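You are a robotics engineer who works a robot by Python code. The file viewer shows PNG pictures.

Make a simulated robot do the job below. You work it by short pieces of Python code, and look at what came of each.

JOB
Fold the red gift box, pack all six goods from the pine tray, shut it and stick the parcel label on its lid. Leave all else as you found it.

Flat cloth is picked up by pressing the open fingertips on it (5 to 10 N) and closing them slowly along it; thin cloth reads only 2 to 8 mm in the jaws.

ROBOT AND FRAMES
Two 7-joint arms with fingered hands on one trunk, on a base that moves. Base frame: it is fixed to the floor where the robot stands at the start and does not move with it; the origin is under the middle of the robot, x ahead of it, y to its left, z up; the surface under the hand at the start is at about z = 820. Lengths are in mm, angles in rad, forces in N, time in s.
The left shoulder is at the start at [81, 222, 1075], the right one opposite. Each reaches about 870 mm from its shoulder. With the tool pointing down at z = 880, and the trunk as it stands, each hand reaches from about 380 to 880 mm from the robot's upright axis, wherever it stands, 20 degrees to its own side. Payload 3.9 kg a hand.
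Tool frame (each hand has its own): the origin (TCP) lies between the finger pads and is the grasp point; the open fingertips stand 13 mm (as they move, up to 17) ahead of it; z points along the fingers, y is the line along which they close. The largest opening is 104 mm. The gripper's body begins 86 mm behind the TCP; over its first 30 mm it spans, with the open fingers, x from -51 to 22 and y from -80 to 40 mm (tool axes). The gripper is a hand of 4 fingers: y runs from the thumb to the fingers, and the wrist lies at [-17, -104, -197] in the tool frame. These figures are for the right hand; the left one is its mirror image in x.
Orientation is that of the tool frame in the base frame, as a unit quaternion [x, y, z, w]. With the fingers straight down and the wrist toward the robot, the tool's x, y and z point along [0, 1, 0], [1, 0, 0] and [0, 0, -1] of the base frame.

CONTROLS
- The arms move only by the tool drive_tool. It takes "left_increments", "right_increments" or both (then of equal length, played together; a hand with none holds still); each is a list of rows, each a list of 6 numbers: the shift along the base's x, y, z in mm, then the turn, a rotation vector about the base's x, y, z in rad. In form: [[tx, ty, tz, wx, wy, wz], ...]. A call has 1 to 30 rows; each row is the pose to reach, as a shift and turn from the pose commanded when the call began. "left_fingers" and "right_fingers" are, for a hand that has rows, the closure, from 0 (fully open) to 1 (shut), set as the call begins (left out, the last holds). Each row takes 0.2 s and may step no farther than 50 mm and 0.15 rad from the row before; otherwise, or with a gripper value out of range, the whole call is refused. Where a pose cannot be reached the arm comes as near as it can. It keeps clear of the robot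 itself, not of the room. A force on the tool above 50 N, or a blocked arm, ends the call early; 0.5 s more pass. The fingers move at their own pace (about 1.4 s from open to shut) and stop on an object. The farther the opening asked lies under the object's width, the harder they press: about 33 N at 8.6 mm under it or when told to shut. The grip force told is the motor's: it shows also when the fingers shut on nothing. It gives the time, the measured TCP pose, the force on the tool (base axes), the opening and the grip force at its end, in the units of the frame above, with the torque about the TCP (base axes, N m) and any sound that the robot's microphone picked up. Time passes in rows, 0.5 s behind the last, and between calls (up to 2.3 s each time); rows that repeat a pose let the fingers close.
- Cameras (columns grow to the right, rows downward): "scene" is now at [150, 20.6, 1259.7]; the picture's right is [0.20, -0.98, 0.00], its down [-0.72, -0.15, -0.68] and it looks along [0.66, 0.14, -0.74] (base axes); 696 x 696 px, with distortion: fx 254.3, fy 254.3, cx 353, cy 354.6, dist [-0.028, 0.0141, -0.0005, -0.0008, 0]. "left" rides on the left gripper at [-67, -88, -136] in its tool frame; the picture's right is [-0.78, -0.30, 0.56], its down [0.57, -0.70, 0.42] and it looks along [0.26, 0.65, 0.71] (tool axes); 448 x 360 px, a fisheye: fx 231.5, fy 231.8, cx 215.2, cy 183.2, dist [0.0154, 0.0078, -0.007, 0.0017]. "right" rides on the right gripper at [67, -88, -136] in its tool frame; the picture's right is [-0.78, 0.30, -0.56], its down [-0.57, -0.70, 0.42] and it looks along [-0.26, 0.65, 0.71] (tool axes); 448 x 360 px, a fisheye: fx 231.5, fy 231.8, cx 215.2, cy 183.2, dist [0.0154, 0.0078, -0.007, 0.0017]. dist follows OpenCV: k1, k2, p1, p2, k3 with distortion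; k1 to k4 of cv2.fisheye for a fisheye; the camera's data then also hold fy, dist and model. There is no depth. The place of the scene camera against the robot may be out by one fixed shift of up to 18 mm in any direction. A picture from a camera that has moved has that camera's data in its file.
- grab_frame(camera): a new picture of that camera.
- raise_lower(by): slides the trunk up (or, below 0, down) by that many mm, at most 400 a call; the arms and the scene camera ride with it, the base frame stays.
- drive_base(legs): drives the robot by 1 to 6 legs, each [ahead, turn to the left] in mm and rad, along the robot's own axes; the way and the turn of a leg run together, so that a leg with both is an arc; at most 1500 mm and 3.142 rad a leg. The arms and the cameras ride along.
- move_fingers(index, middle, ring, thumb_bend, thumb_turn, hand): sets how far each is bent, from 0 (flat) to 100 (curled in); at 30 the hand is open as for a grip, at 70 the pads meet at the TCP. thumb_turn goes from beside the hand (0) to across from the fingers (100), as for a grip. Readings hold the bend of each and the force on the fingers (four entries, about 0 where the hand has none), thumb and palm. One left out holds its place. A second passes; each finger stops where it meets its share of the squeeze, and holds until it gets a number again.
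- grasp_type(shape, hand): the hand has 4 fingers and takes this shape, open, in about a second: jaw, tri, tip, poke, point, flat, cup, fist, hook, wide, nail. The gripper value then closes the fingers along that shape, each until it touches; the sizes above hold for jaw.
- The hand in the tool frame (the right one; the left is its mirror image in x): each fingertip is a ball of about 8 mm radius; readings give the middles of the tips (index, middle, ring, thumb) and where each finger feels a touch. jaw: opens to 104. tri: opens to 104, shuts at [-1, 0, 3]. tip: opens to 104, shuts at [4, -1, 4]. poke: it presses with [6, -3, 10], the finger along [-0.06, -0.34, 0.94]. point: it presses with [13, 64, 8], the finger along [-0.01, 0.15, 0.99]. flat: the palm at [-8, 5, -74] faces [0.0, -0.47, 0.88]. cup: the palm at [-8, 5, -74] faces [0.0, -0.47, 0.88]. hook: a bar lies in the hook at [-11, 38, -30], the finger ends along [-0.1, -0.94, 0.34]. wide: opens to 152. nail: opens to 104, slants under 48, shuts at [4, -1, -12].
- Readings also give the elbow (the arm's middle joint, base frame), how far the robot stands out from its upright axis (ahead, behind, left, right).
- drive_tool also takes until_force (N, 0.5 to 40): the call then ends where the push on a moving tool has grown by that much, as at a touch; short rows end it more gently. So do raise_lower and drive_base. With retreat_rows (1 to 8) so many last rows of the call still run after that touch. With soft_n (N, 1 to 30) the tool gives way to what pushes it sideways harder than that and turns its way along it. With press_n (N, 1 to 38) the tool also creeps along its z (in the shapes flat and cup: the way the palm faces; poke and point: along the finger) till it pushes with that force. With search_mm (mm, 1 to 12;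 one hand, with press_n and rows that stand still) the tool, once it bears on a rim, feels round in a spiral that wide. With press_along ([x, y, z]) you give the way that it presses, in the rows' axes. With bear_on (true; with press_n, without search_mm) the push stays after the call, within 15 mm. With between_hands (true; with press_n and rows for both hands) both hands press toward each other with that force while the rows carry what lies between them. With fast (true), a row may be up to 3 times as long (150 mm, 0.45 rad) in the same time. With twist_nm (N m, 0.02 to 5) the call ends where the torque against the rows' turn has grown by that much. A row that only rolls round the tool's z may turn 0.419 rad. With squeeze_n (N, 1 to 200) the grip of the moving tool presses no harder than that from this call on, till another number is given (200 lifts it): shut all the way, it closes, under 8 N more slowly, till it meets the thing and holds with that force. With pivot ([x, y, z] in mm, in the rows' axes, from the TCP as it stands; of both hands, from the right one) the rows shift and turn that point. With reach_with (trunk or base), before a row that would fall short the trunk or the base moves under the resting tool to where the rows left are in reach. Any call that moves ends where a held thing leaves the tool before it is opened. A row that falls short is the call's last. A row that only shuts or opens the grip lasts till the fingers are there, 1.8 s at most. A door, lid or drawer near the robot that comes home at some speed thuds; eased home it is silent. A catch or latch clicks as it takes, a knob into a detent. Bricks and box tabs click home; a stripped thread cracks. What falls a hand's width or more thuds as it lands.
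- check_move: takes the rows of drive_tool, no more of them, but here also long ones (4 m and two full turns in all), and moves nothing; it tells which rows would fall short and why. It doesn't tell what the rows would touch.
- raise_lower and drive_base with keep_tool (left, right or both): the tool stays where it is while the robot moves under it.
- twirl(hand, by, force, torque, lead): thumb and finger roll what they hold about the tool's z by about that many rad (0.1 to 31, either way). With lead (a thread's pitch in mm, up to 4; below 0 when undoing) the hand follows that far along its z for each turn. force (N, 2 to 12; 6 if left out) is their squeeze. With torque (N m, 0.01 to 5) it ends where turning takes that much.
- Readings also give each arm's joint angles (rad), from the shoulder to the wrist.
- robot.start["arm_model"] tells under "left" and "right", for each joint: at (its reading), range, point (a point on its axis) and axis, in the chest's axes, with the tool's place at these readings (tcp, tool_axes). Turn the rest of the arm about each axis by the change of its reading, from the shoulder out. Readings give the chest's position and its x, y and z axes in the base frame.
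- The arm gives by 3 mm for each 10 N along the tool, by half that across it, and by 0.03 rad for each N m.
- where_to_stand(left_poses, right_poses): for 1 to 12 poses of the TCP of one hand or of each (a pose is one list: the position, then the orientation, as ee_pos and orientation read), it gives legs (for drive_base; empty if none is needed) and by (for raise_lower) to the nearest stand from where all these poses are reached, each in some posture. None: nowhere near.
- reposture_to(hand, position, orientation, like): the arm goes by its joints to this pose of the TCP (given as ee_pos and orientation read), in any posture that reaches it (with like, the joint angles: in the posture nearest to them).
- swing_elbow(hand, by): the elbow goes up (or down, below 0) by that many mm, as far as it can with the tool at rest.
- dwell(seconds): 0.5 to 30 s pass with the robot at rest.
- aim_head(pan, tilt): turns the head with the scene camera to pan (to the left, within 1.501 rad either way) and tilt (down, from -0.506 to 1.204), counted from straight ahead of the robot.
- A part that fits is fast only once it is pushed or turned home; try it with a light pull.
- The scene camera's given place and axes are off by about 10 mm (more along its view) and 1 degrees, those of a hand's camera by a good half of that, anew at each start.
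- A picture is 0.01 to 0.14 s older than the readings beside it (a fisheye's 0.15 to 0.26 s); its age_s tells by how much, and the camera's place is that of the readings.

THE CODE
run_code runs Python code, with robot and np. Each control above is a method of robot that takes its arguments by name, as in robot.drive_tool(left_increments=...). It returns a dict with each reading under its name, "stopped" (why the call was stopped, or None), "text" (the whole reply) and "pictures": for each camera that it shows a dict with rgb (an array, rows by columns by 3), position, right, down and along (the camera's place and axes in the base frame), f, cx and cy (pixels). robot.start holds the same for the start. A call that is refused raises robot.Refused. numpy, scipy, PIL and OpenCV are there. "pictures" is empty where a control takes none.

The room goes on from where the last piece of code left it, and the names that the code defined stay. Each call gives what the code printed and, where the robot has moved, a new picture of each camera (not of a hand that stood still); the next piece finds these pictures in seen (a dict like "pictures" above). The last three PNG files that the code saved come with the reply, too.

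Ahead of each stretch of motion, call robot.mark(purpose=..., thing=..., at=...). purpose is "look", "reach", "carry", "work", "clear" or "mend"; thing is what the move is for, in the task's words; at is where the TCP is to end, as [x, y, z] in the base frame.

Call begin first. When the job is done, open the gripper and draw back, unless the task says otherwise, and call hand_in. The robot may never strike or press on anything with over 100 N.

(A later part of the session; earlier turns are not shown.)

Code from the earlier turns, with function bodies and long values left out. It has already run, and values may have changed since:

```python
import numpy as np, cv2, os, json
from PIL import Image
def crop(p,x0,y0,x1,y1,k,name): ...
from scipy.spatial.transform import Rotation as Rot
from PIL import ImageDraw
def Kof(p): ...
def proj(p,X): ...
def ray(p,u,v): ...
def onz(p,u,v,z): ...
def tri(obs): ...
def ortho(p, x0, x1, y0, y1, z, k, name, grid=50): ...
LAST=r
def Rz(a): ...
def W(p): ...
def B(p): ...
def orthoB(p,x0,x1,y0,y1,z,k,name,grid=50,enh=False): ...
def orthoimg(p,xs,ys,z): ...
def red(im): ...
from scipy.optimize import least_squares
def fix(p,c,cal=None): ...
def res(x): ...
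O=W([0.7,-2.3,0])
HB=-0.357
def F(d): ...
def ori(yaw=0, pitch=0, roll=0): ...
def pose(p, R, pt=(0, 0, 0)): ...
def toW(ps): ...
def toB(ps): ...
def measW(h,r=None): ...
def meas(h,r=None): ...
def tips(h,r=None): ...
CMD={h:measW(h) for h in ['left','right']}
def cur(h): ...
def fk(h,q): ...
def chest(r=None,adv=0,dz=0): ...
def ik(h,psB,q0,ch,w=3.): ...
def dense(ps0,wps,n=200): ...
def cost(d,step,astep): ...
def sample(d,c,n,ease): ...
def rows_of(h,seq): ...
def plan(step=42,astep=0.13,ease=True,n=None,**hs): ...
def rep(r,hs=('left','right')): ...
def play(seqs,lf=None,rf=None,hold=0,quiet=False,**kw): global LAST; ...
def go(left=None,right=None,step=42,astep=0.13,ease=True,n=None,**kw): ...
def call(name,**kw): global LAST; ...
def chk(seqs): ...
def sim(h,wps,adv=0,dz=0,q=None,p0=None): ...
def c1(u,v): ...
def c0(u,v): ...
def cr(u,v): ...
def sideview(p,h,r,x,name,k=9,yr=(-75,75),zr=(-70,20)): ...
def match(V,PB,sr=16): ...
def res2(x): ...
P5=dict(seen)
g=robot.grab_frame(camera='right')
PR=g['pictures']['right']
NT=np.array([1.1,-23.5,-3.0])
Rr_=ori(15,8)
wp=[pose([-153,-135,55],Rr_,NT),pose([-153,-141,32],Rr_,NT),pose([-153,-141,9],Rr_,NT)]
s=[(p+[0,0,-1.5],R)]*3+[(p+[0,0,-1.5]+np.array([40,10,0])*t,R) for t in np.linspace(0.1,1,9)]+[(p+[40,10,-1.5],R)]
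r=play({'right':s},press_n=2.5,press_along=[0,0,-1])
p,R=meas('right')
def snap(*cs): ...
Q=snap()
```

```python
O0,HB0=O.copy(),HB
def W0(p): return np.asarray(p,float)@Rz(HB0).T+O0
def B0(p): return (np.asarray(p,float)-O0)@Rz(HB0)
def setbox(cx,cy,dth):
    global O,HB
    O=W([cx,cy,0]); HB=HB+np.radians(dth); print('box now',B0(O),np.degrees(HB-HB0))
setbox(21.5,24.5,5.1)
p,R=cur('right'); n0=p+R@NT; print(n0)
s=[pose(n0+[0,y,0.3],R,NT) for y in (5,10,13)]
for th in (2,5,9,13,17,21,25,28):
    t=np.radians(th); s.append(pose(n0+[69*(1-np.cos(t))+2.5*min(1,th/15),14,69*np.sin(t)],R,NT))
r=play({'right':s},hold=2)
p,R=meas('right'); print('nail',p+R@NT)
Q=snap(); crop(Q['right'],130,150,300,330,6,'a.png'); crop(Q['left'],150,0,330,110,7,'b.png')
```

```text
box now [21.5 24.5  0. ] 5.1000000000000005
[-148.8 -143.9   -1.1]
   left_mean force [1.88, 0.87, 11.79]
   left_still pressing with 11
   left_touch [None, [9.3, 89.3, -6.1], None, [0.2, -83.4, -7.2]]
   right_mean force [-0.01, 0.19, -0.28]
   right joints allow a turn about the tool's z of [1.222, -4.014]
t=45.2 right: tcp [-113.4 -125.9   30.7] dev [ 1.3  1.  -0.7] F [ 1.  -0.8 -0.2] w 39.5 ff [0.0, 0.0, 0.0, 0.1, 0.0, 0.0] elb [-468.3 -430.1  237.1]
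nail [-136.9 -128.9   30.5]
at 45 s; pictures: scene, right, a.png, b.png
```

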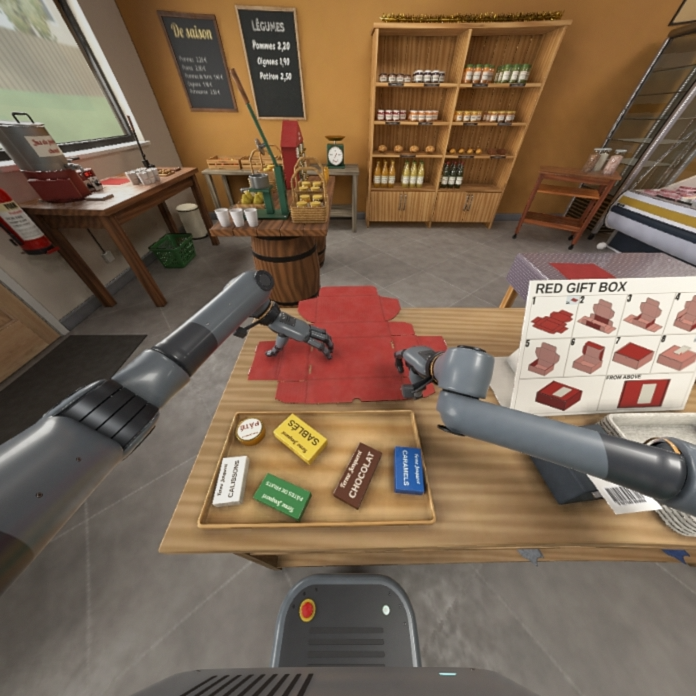

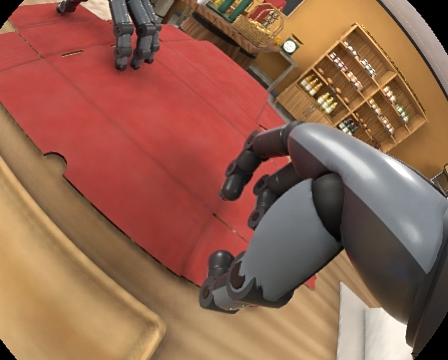

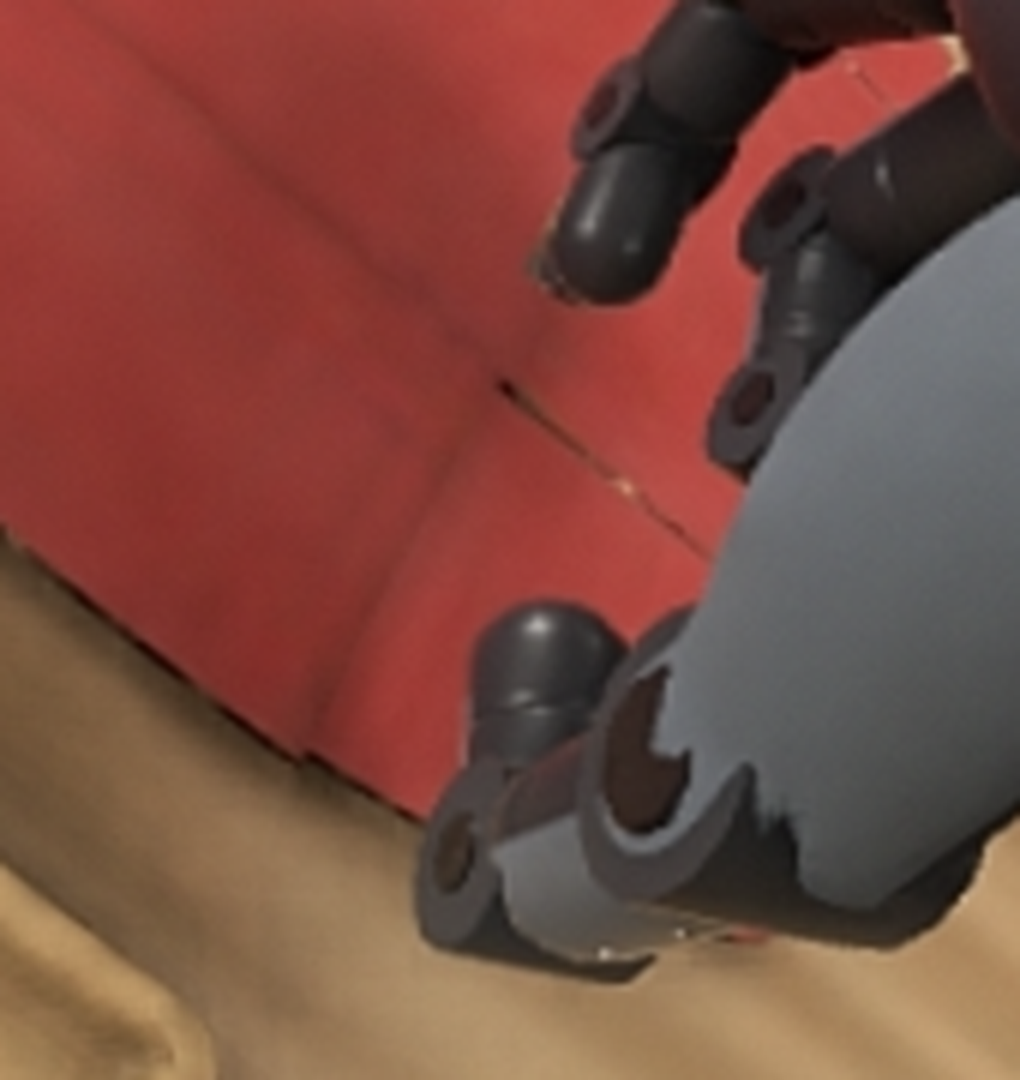

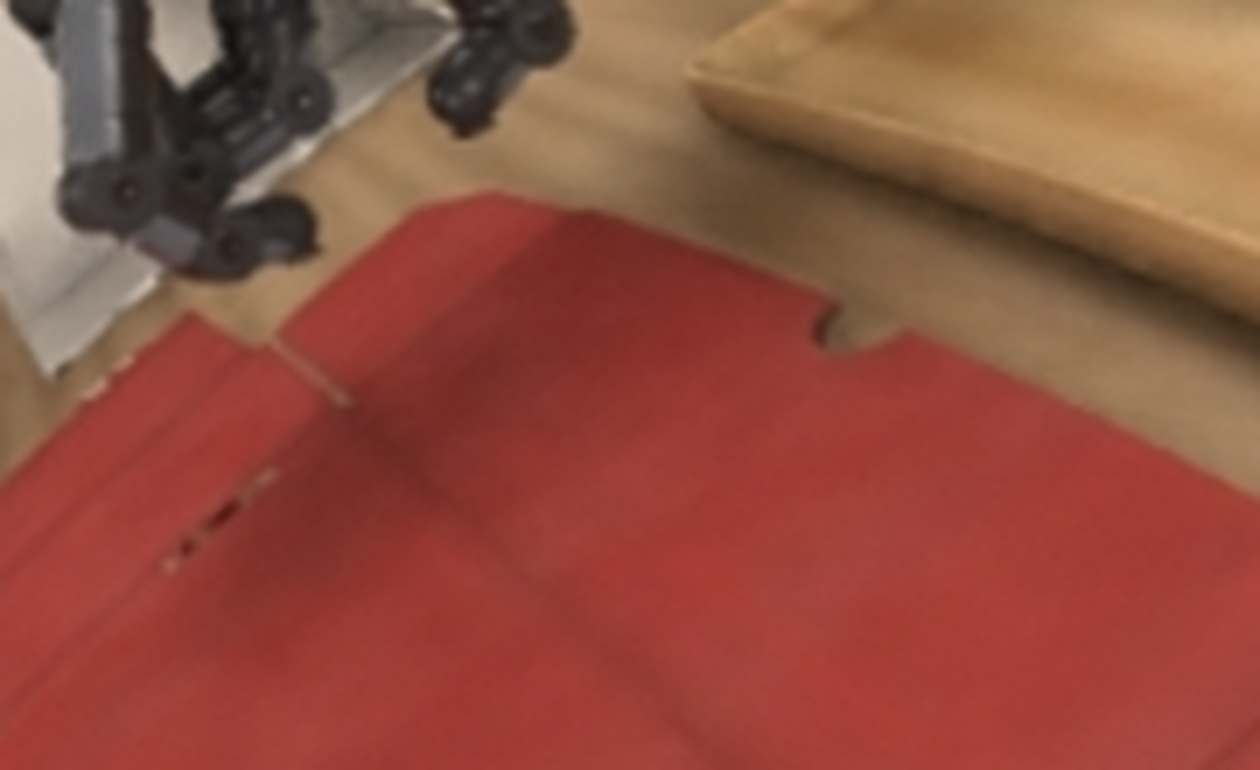

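```python
def hinge(pt,ax,a):
    T=np.eye(4); Rm=Rot.from_rotvec(np.array(ax,float)*np.radians(a)).as_matrix(); T[:3,:3]=Rm; T[:3,3]=np.array(pt)-Rm@np.array(pt,float); return T
ANG=dict(f=0,b=0,lid=0,tuck=0,efL=0,efR=0,ebL=0,ebR=0,dL=0,dR=0,oL=0,oR=0,sL=0,sR=0,iL=0,iR=0)
def model(A=None):
    A={**ANG,**(A or {})}; z=2.; out={}
    def add(n,T,pts): out[n]=np.array([[u,v,z,1] for u,v in pts])@T.T[:,:3]
    I=np.eye(4); add('base',I,[(-80,-123),(80,-123),(80,123),(-80,123)])
    Tf=hinge([-80,0,z],[0,1,0],A['f']); Tb=hinge([80,0,z],[0,-1,0],A['b'])
    add('f',Tf,[(-80,-121),(-153,-121),(-153,-10),(-143,0),(-153,10),(-153,121),(-80,121)]); add('b',Tb,[(80,-121),(154,-121),(154,121),(80,121)])
    Tl=Tb@hinge([154,0,z],[0,-1,0],A['lid']); add('lid',Tl,[(154,-113),(308,-113),(308,113),(154,113)])
    add('tuck',Tl@hinge([308,0,z],[0,-1,0],A['tuck']),[(308,-107),(365,-106),(375,-96),(375,96),(365,106),(308,107)])
    for S,g in (('L',1),('R',-1)):
        ear=[(83,121),(151,121),(148,172),(136,197),(83,197)]
        add('ef'+S,Tf@hinge([0,g*121,z],[g,0,0],A['ef'+S]),[(-u,g*v) for u,v in ear]); add('eb'+S,Tb@hinge([0,g*121,z],[g,0,0],A['eb'+S]),[(u,g*v) for u,v in ear])
        add('d'+S,Tl@hinge([0,g*113,z],[g,0,0],A['d'+S]),[(u,g*v) for u,v in [(156,113),(162,133),(178,150),(200,166),(222,176),(280,176),(302,113)]])
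        To=hinge([0,g*123,z],[g,0,0],A['o'+S]); add('o'+S,To,[(-80,g*123),(80,g*123),(80,g*197),(-80,g*197)])
        Ts=To@hinge([0,g*197,z],[g,0,0],A['s'+S]); add('s'+S,Ts,[(-76,g*197),(76,g*197),(76,g*204),(-76,g*204)])
        add('i'+S,Ts@hinge([0,g*204,z],[g,0,0],A['i'+S]),[(u,g*v) for u,v in [(-76,204),(76,204),(75,277),(58,277),(56,281),(28,281),(26,277),(-26,277),(-28,281),(-56,281),(-58,277),(-75,277)]])
        for u in (-42,42): add('slot'+S+str(u),I,[(u-17,g*115),(u+17,g*115),(u+17,g*120.5),(u-17,g*120.5)])
    return out
def over(p,name,box=None,k=3,A=None,only=None,pts=None,gam=1.0):
    H,Wd=p['rgb'].shape[:2]; x0,y0,x1,y1=box or (0,0,Wd,H)
    im=(255*(p['rgb'][y0:y1,x0:x1]/255.)**gam).astype(np.uint8)
    I=Image.fromarray(im).resize(((x1-x0)*k,(y1-y0)*k),Image.LANCZOS); D=ImageDraw.Draw(I)
    for n,pl in model(A).items():
        if only is not None and not any(n==o or (o.endswith('*') and n.startswith(o[:-1])) for o in only): continue
        L=np.concatenate([np.linspace(a,b,8) for a,b in zip(pl,np.roll(pl,-1,0))]); uv=(proj(p,W(L))+.5-[x0,y0])*k
        if np.isfinite(uv).all(): D.line([tuple(v) for v in uv],fill=(0,255,255),width=1)
    for X in (pts if pts is not None else []):
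        u,v=(proj(p,W(X))+.5-[x0,y0])*k; D.ellipse([u-3,v-3,u+3,v+3],outline=(255,255,0))
    I.save(name)
def fitbox(obs):
    # obs: (picture,u,v,model point) -> planar pose of the box
    def f(x):
        return np.concatenate([proj(p,W(np.asarray(m,float)@Rz(np.radians(x[2])).T+[x[0],x[1],0]))-[u,v] for p,u,v,m in obs])
    s=least_squares(f,np.zeros(3)); print('fit',s.x,'res',s.fun); return s.x
orthoB(Q['right'],-200,200,-300,330,2,2,'a.png'); orthoB(Q['left'],-200,200,-300,330,2,2,'b.png'); over(Q['scene'],'c.png',(230,270,490,440),5)
```

```text
at 45 s; pictures: a.png, b.png, c.png
```

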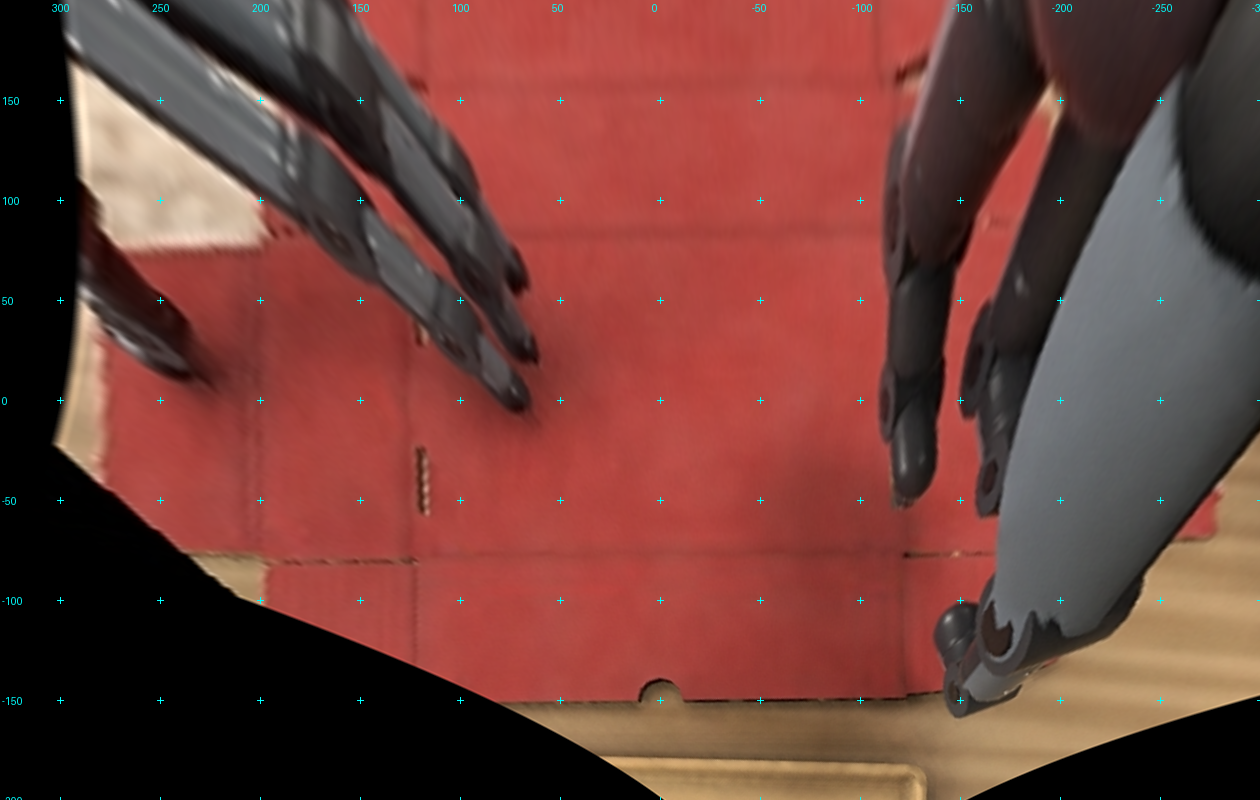

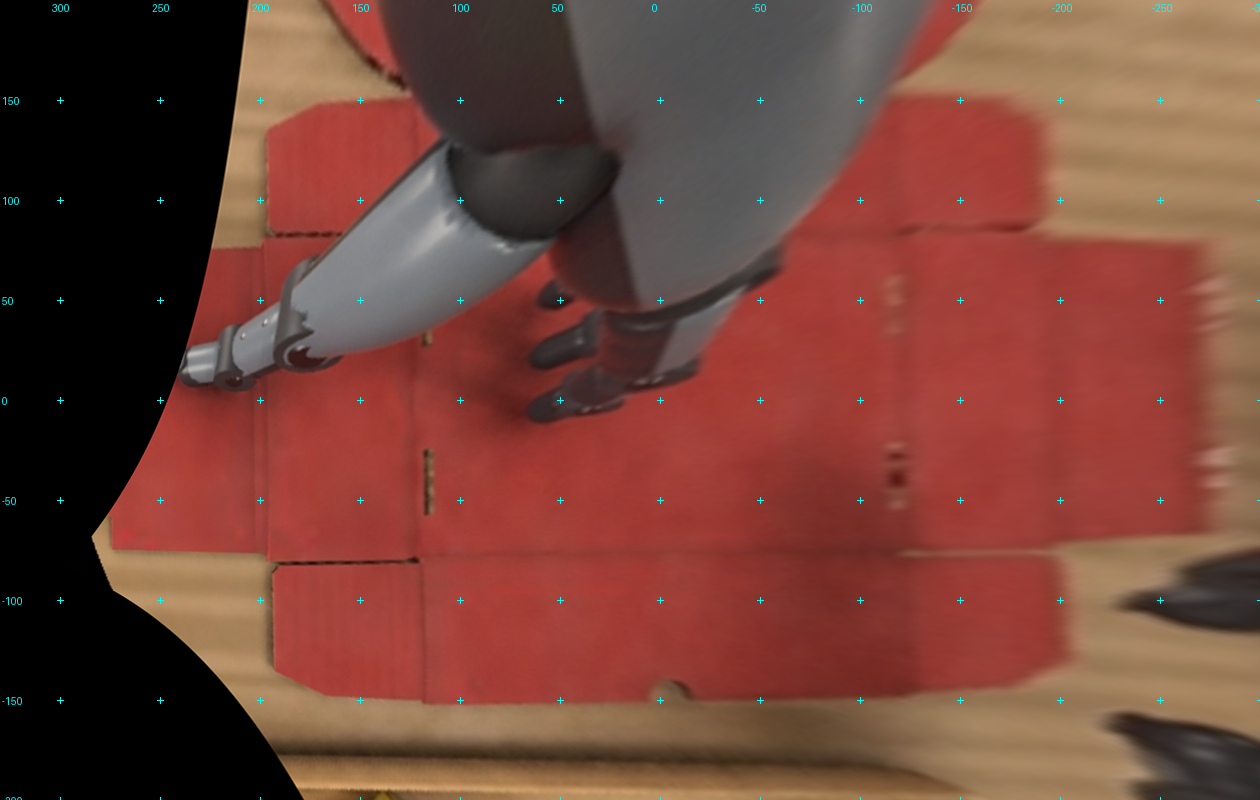

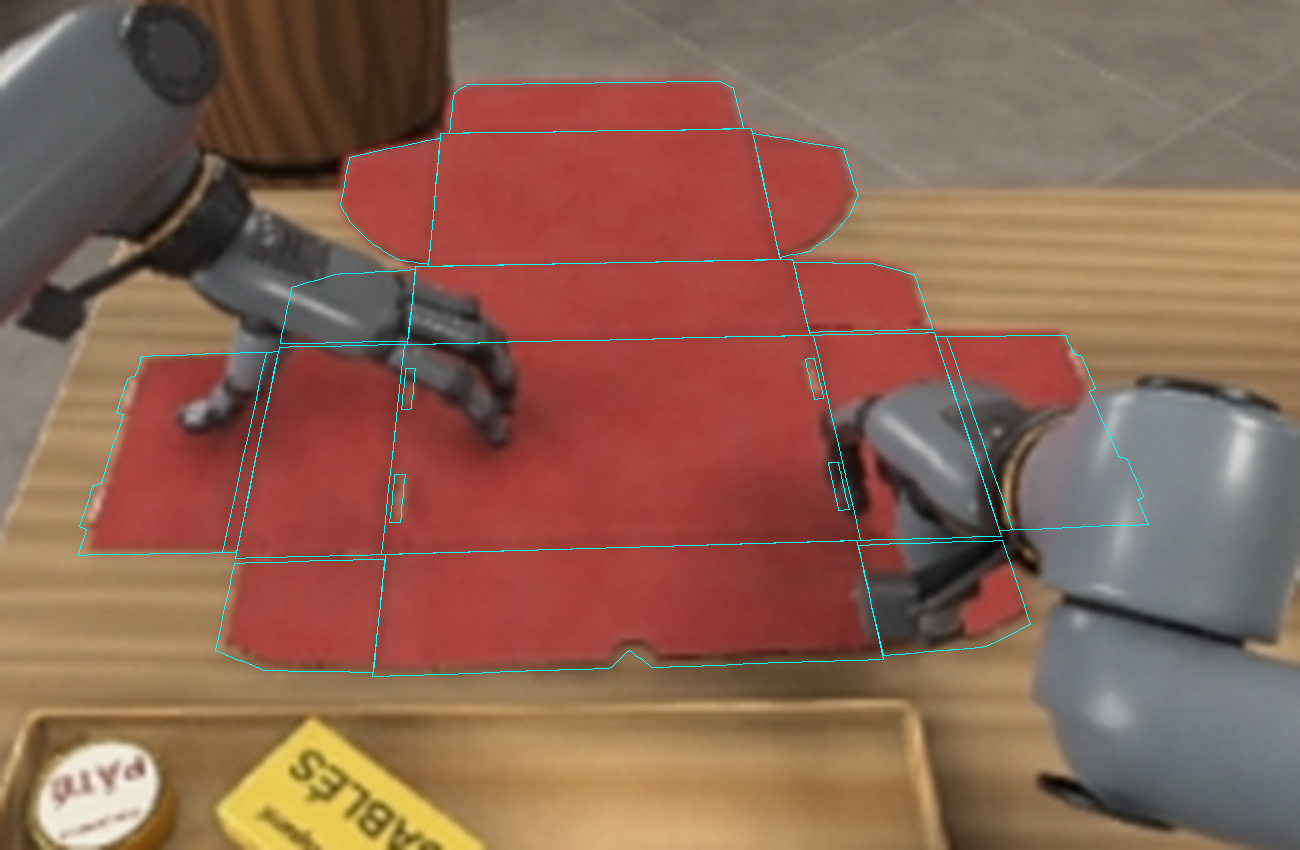

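```python
setbox(3,-1,0.6)
def dirW(v): v=np.array(v,float); return (Rz(HB)@(v/np.linalg.norm(v))).tolist()
robot.mark(purpose="mend",thing="front wall of the red gift box",at=W(pose([-152,-133,0],R,NT)[0]).tolist())
r=play({'left':[cur('left')]*3},press_n=20,bear_on=True)
R=ori(8,8)
r=go(right=[pose([-157,-133,20],R,NT),pose([-159,-133,1.5],R,NT)],step=14,quiet=True)
s=[pose([x,-133,-1.2],R,NT) for x in (-158,-156,-153,-150,-148,-147,-147)]
r=play({'right':s},press_n=2.5,press_along=[0,0,-1])
p,R_=meas('right'); print('nail',p+R_@NT)
Q=snap(); crop(Q['right'],130,150,300,330,6,'a.png'); crop(Q['left'],190,0,290,60,12,'b.png')
```

```text
box now [24.6 23.8  0. ] 5.700000000000002
   left_mean force [1.67, 1.29, 16.95]
   left_still pressing with 20
   left_touch [None, [8.3, 89.0, -5.7], None, [0.0, -85.2, -8.7]]
   right_mean force [0.01, 0.23, -0.14]
   left joints allow a turn about the tool's z of [0.175, -3.316]
t=46.3 left: tcp [  9.2 148.   -3.9] dev [0. 0. 0.] F [ 1.6  1.5 19.7] w 152.1 ff [0.0, 13.2, 0.1, 0.0, 5.3, 0.0] elb [-313.3  337.   215.1]
   left_still pressing with 20
   left_touch [None, [8.1, 89.6, -6.1], None, [0.0, -83.6, -8.4]]
   right_touch [None, None, None, [-1.4, -27.1, -3.9]]
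   right joints allow a turn about the tool's z of [1.396, -0.873]
t=50.1 right: tcp [-124.7 -131.5    1.8] dev [0. 0. 0.] F [-6.6 -0.8  3.6] w 40.1 ff [0.0, 0.0, 0.1, 0.1, 8.9, 0.1] elb [-485.5 -418.5  223.7]
nail [-148.3 -133.7    1.5]
at 50 s; pictures: scene, right, a.png, b.png
```

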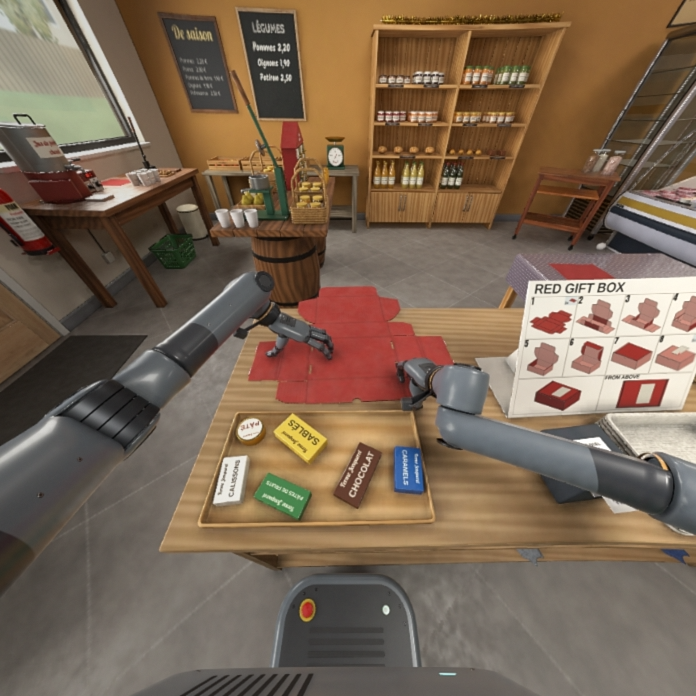

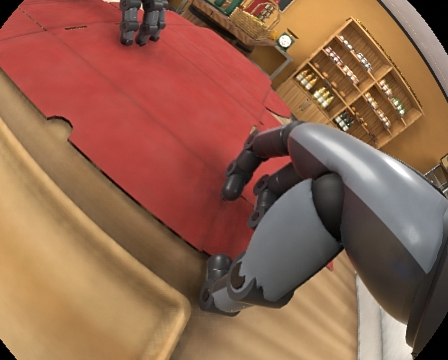

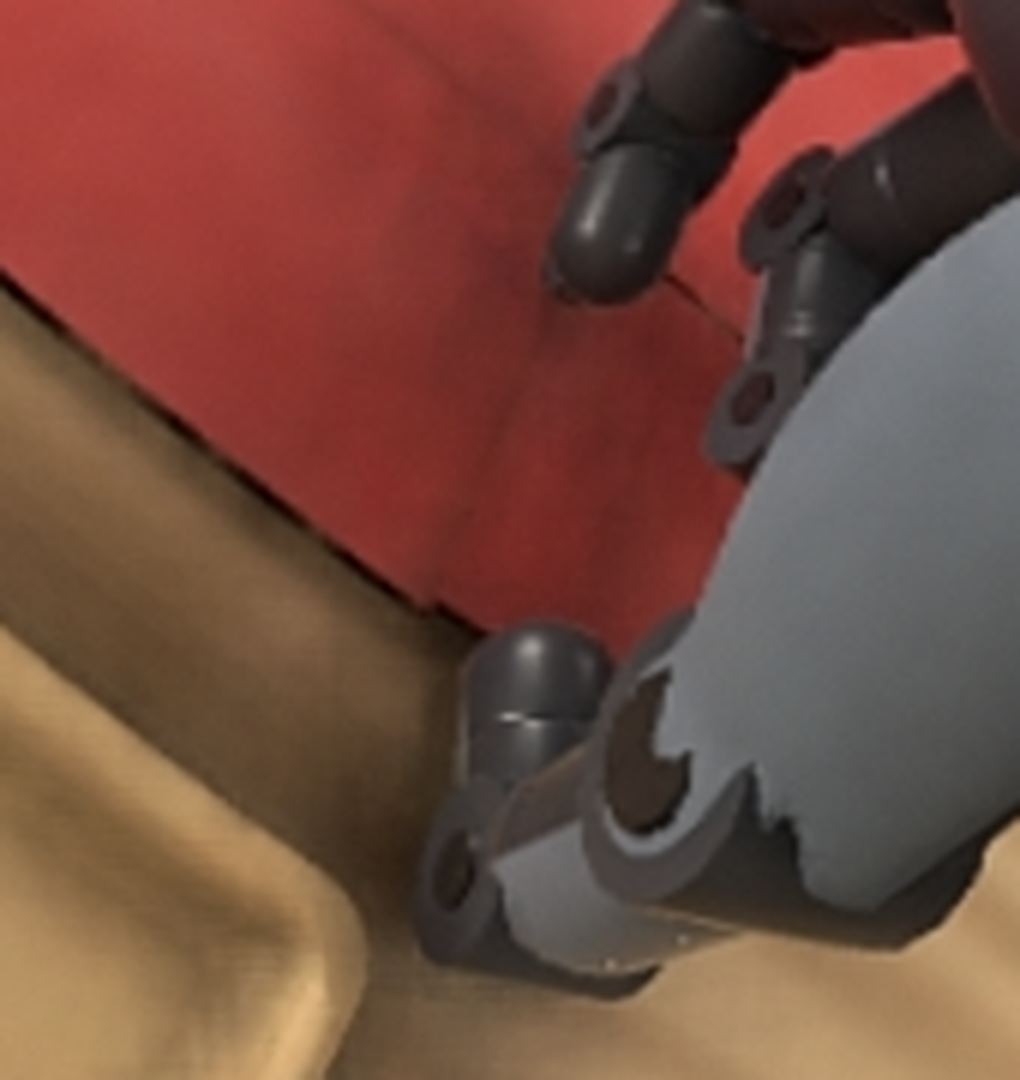

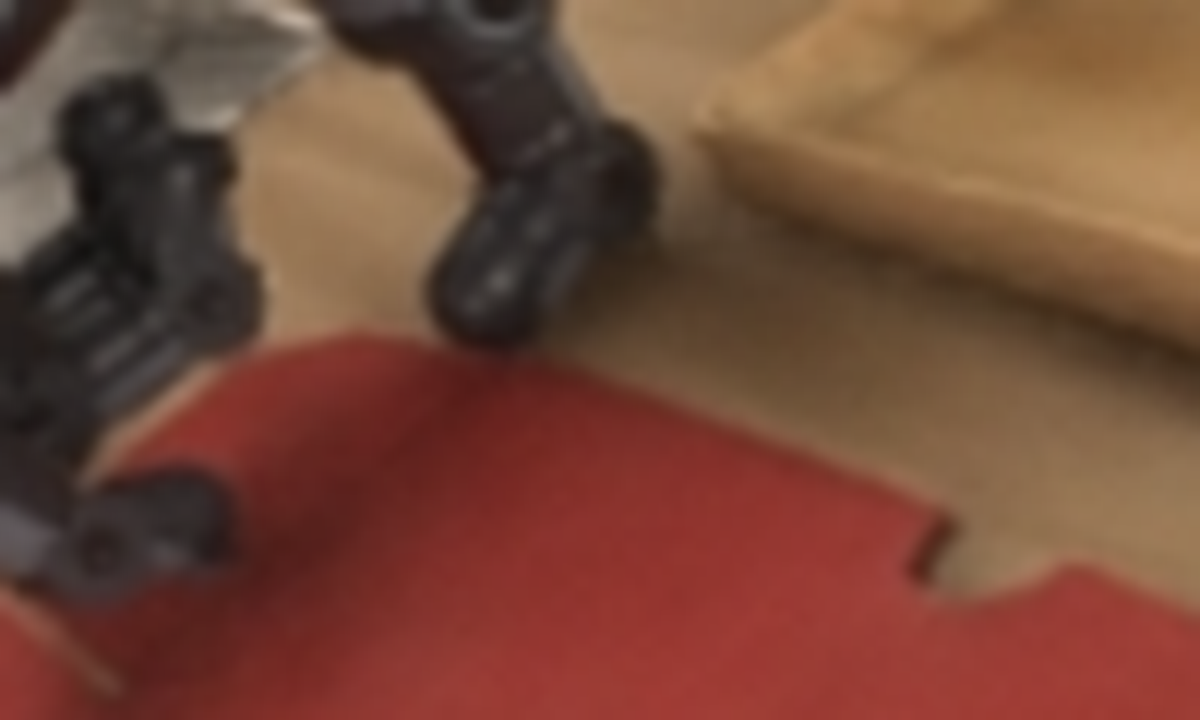

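```python
robot.mark(purpose="work",thing="front wall of the red gift box",at=W(pose([-146,-133,15],R,NT)[0]).tolist())
print(LAST['right_fingertips'])
p,_=cur('right'); n0=p+R@NT
s=[pose(n0+[69-np.sqrt(69**2-z*z),0,z],R,NT) for z in (1,2.5,4.5,7,9.5,12,14)]
r=play({'right':s},hold=3,press_n=3.5,press_along=dirW([1,0,0]))
p,R_=meas('right'); print('nail',p+R_@NT,r['right_fingertips'], 'mean',np.array(r['right_mean force'])@Rz(HB))
Q=snap(); crop(Q['right'],130,150,300,330,6,'a.png'); over(Q['left'],'b.png',(150,0,440,240),4,A=dict(f=12))
```

```text
[[9.9, 26.9, -12.1], [-11.0, -4.5, -45.7], [-29.8, -7.7, -53.9], [0.0, -29.9, -12.5]]
   left_mean force [1.91, 1.46, 20.52]
   left_still pressing with 20
   left_touch [None, [7.7, 89.0, -6.2], None, [0.4, -84.5, -8.5]]
   right_mean force [0.17, -0.36, -0.04]
   right joints allow a turn about the tool's z of [1.396, -0.873]
t=52.4 right: tcp [-120.1 -130.7   13.1] dev [0. 0. 0.] F [-0.1  0.2 -0.2] w 39.1 ff [0.1, 0.0, 0.0, 0.0, 0.0, 0.0] elb [-481.4 -423.4  230.7]
nail [-143.7 -132.9   12.7] [[9.9, 26.9, -12.1], [-11.0, -4.5, -45.7], [-29.8, -7.7, -53.9], [0.7, -27.5, -13.3]] mean [ 0.3 -0.3 -0. ]
at 52 s; pictures: scene, right, a.png, b.png
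```

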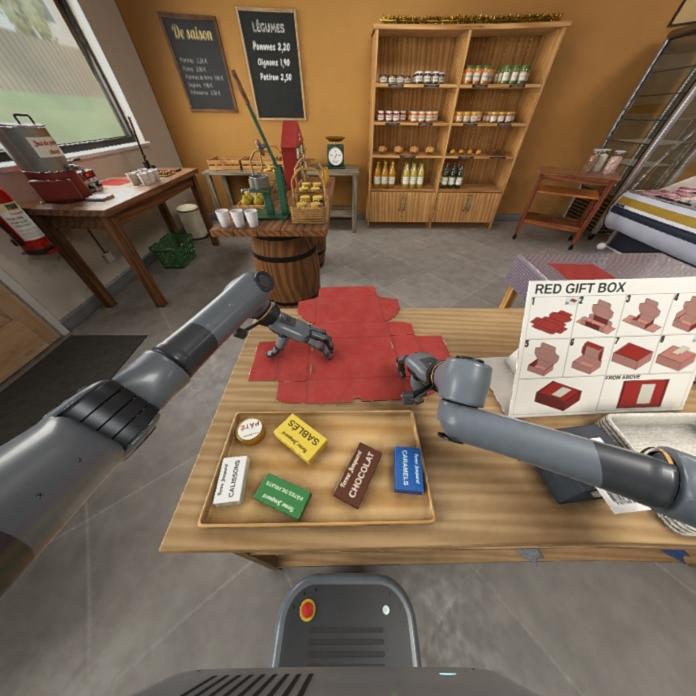

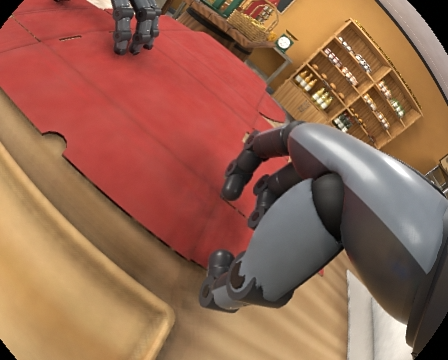

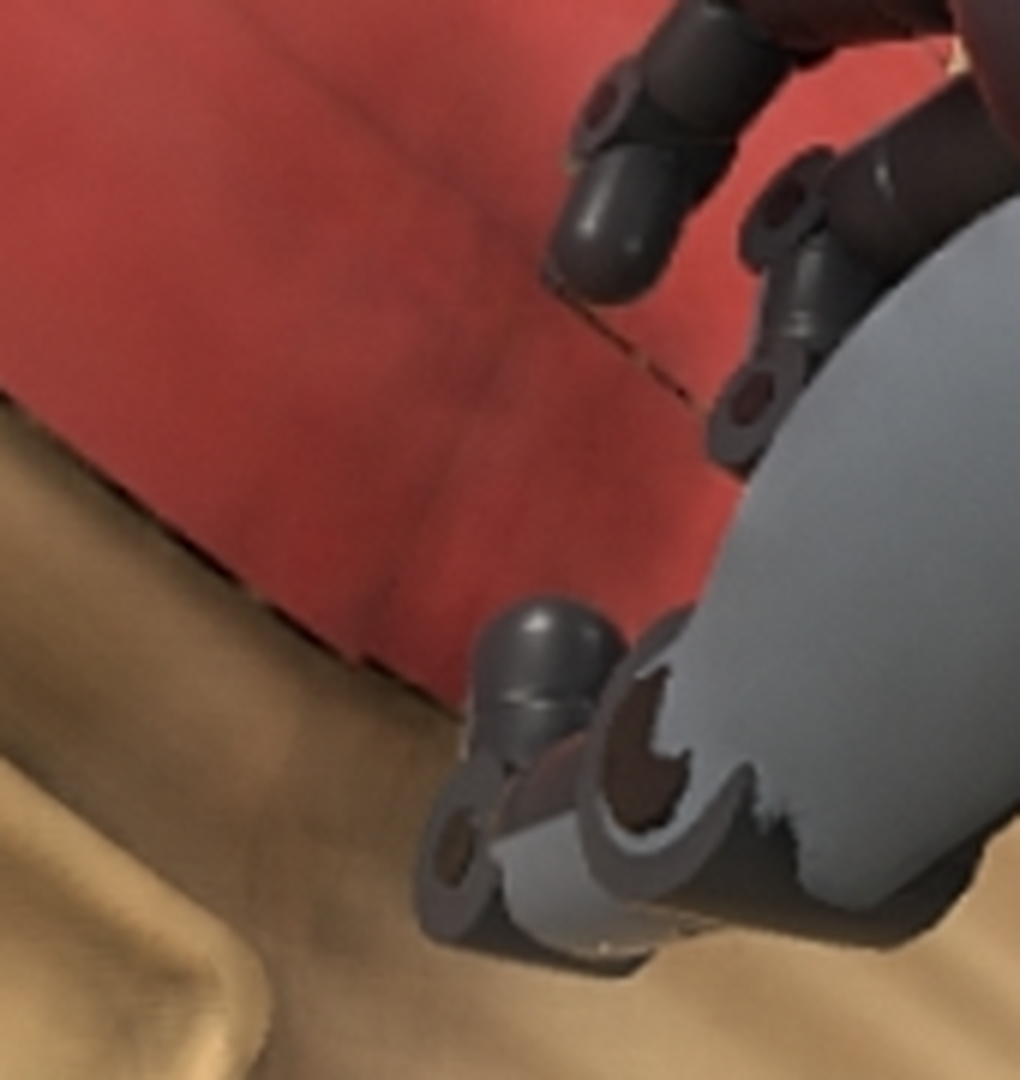

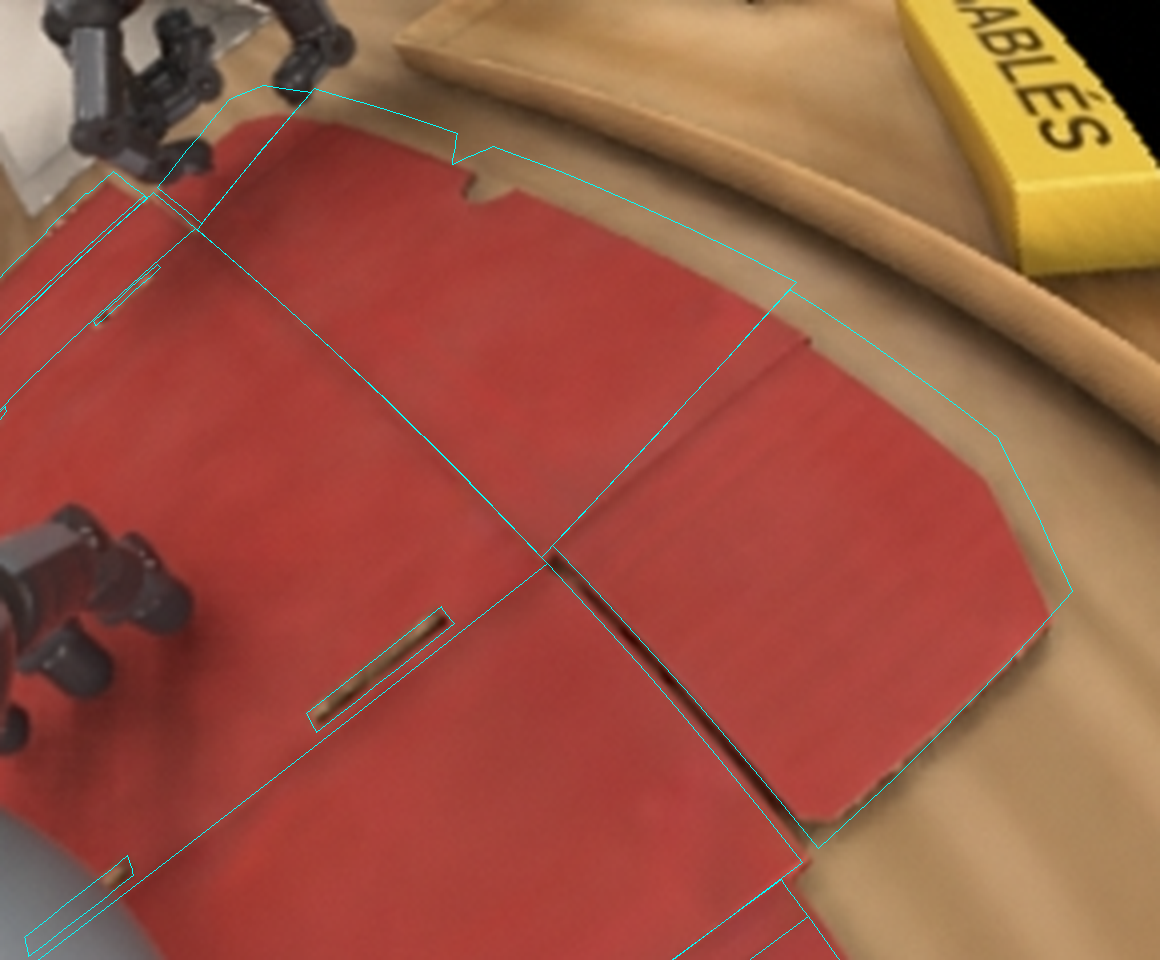

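```python
TB=np.array([0.9,-28.3,-13.])
def ball(h='right',i=3): return tips(h)[i]
R=ori(40,12)
robot.mark(purpose="mend",thing="front wall of the red gift box",at=W(pose([-156,-133,7],R,TB)[0]).tolist())
wp=[pose([-165,-136,19],ori(28,10),TB),pose([-167,-135,11],R,TB),pose([-166,-135,6.3],R,TB)]
sim('right',wp)
r=go(right=wp,step=8,astep=0.11,hold=2); print(ball(),r['right_fingertips'][3])
r=play({'right':[pose([x,-135,6.3],R,TB) for x in np.arange(-164.5,-153,1.0)]},until_force=2.0); print(ball(),r['right_fingertips'][3])
Q=snap(); crop(Q['right'],130,150,300,330,6,'a.png'); crop(Q['left'],180,0,280,60,12,'b.png')
```

```text
right [-138.  -122.7   11.1] err 0.0/0.0 q [0.54, 1.26, -1.09, 2.16, 0.4, -0.62, 0.92] elb [-494.9 -439.4  265.5] wr [-251.  -201.8  186.5]
right [-143.1 -116.2    4.2] err 0.1/0.1 q [0.64, 1.31, -1.2, 2.13, 0.55, -0.4, 0.7] elb [-488.7 -442.9  286.7] wr [-241.9 -220.9  174.7]
right [-142.1 -116.2   -0.5] err 0.0/0.0 q [0.63, 1.3, -1.2, 2.11, 0.54, -0.4, 0.7] elb [-487.9 -441.8  283.3] wr [-240.8 -220.9  170. ]
   left_mean force [1.91, 0.97, 19.9]
   left_still pressing with 20
   left_touch [None, [8.5, 89.2, -6.6], None, [-0.3, -84.0, -7.6]]
   right_mean force [0.07, -0.25, 2.55]
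   right_touch [None, None, None, [4.6, -30.2, -5.1]]
   right joints allow a turn about the tool's z of [2.094, -0.175]
t=54.3 right: tcp [-143.1 -116.6    1.3] dev [-0.9 -0.4  1.8] F [ 0.1 -0.2  1.1] w 39.3 ff [0.1, 0.0, 0.0, 0.0, 2.4, 0.0] elb [-488.9 -440.5  278.8]
[-166.4 -135.     9.8] [0.6, -27.3, -14.5]
STOPPED: stopped in row 3 (right hand): the force on the tool changed by as much as was asked; the commanded pose now lies on the row's line, as far along as the tool got
   left_still pressing with 20
   left_touch [None, [7.0, 89.0, -6.0], None, [-0.1, -84.9, -7.9]]
   right_touch [None, None, None, [4.6, -31.2, -5.0]]
   right joints allow a turn about the tool's z of [2.269, -0.175]
   stopped in row 3 (right hand) the force on the tool changed by as much as was asked; the commanded pose now lies on the row's line, as far along as the tool got
t=55.5 right: tcp [-140.1 -116.8    1.4] dev [0. 0. 0.] F [-0.2  0.4  2.6] w 39.3 ff [0.0, 0.1, 0.0, 0.0, 3.3, 0.0] elb [-488.4 -440.8  278.6]
[-163.8 -135.9    8.5] [0.3, -28.3, -13.2]
at 55 s; pictures: scene, right, a.png, b.png
```

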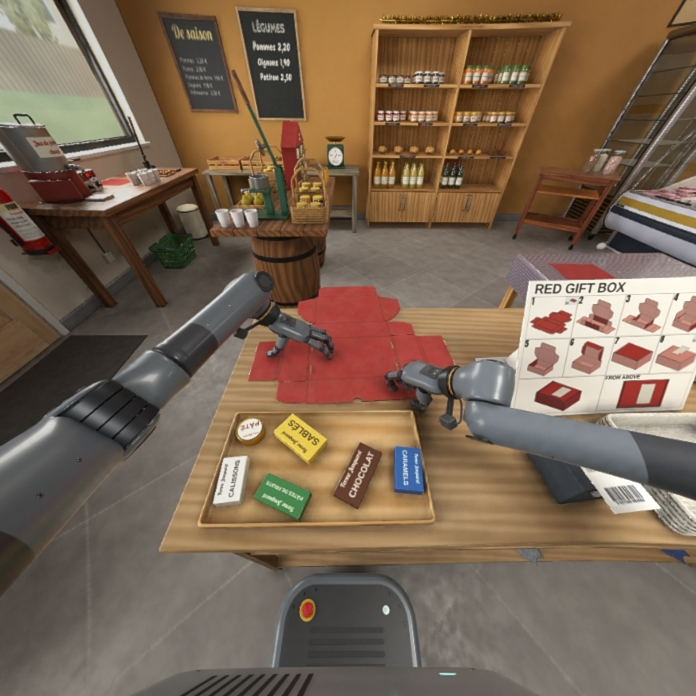

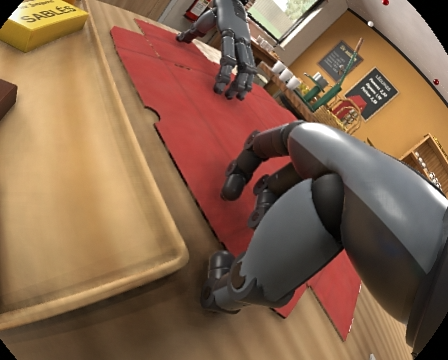

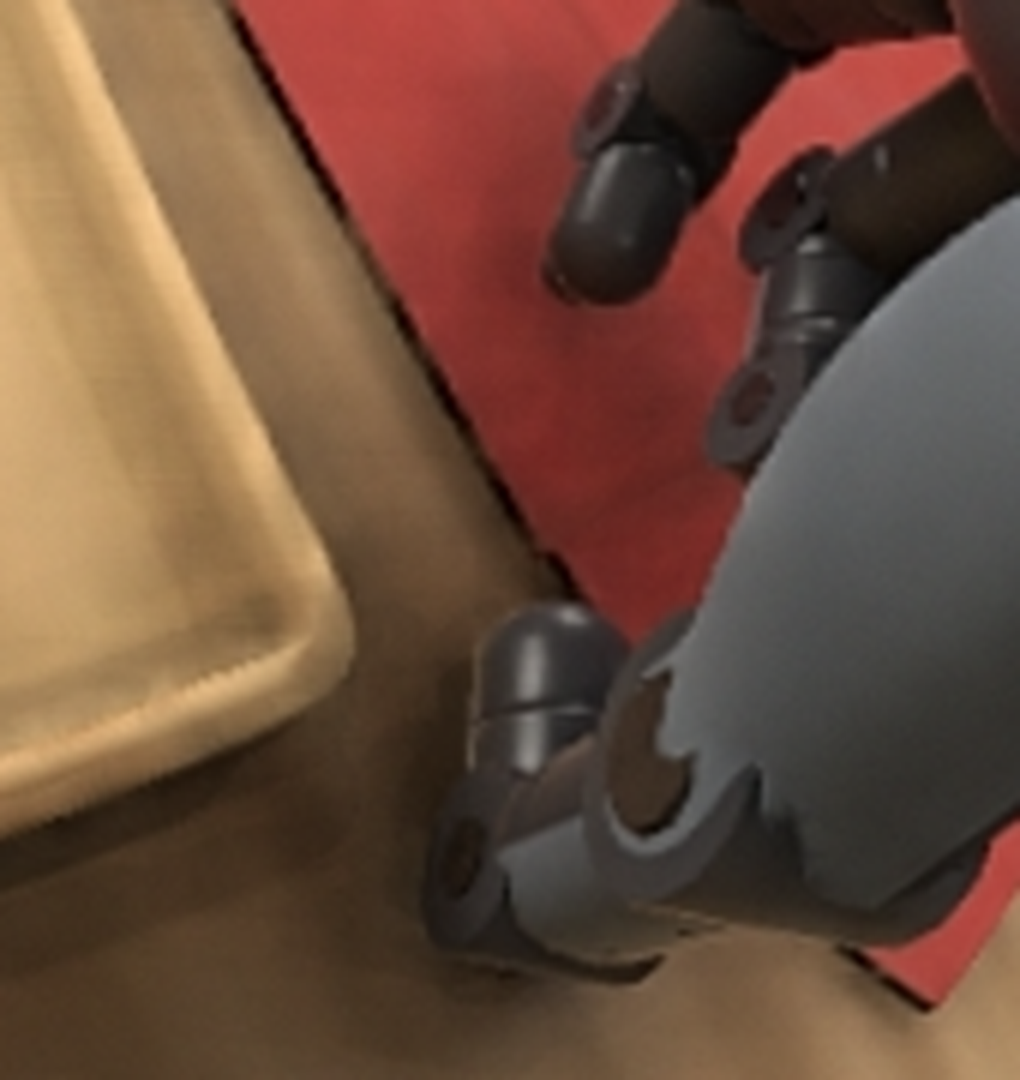

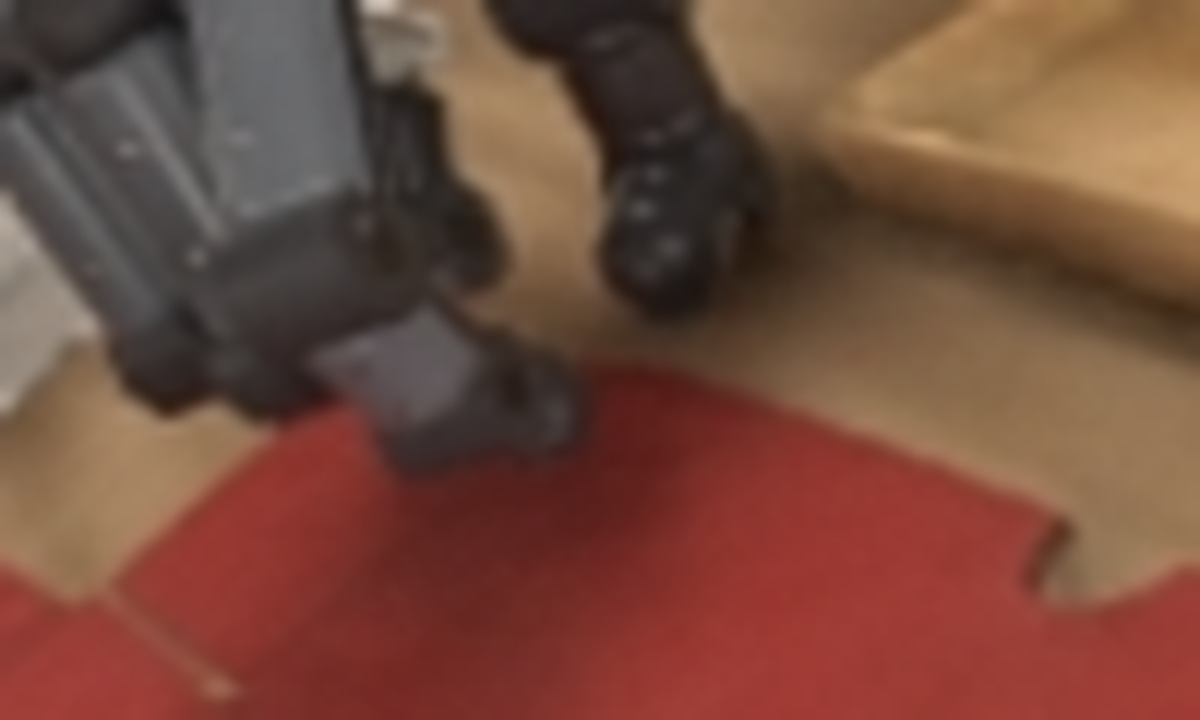

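```python
CMD['right']=toW(pose([-163.3,-135,6.3],R,TB))
r=play({'right':[pose([x,-135,7.8],R,TB) for x in (-161.5,-159.8,-158.3,-157.2,-156.5)]},hold=3); print(ball(),r['right_fingertips'][3],np.array(r['right_mean force'])@Rz(HB))
Q=snap(); crop(Q['right'],130,150,300,330,6,'a.png'); crop(Q['left'],180,0,280,60,12,'b.png')
```

```text
left_mean force [1.88, 1.25, 20.18]
   left_still pressing with 20
   left_touch [None, [7.8, 89.0, -5.7], None, [-0.5, -85.7, -8.8]]
   right_mean force [-0.65, -0.01, 1.52]
   right joints allow a turn about the tool's z of [2.094, -0.175]
t=57.5 right: tcp [-134.6 -117.1    1.3] dev [-2.  -1.   0.3] F [ 0.3 -0.7  0.6] w 39.9 ff [0.0, 0.0, 0.1, 0.0, 0.3, 0.0] elb [-483.2 -440.   280.5]
[-158.3 -136.2    8.7] [0.3, -28.2, -13.5] [-0.6 -0.2  1.5]
at 57 s; pictures: scene, right, a.png, b.png
```

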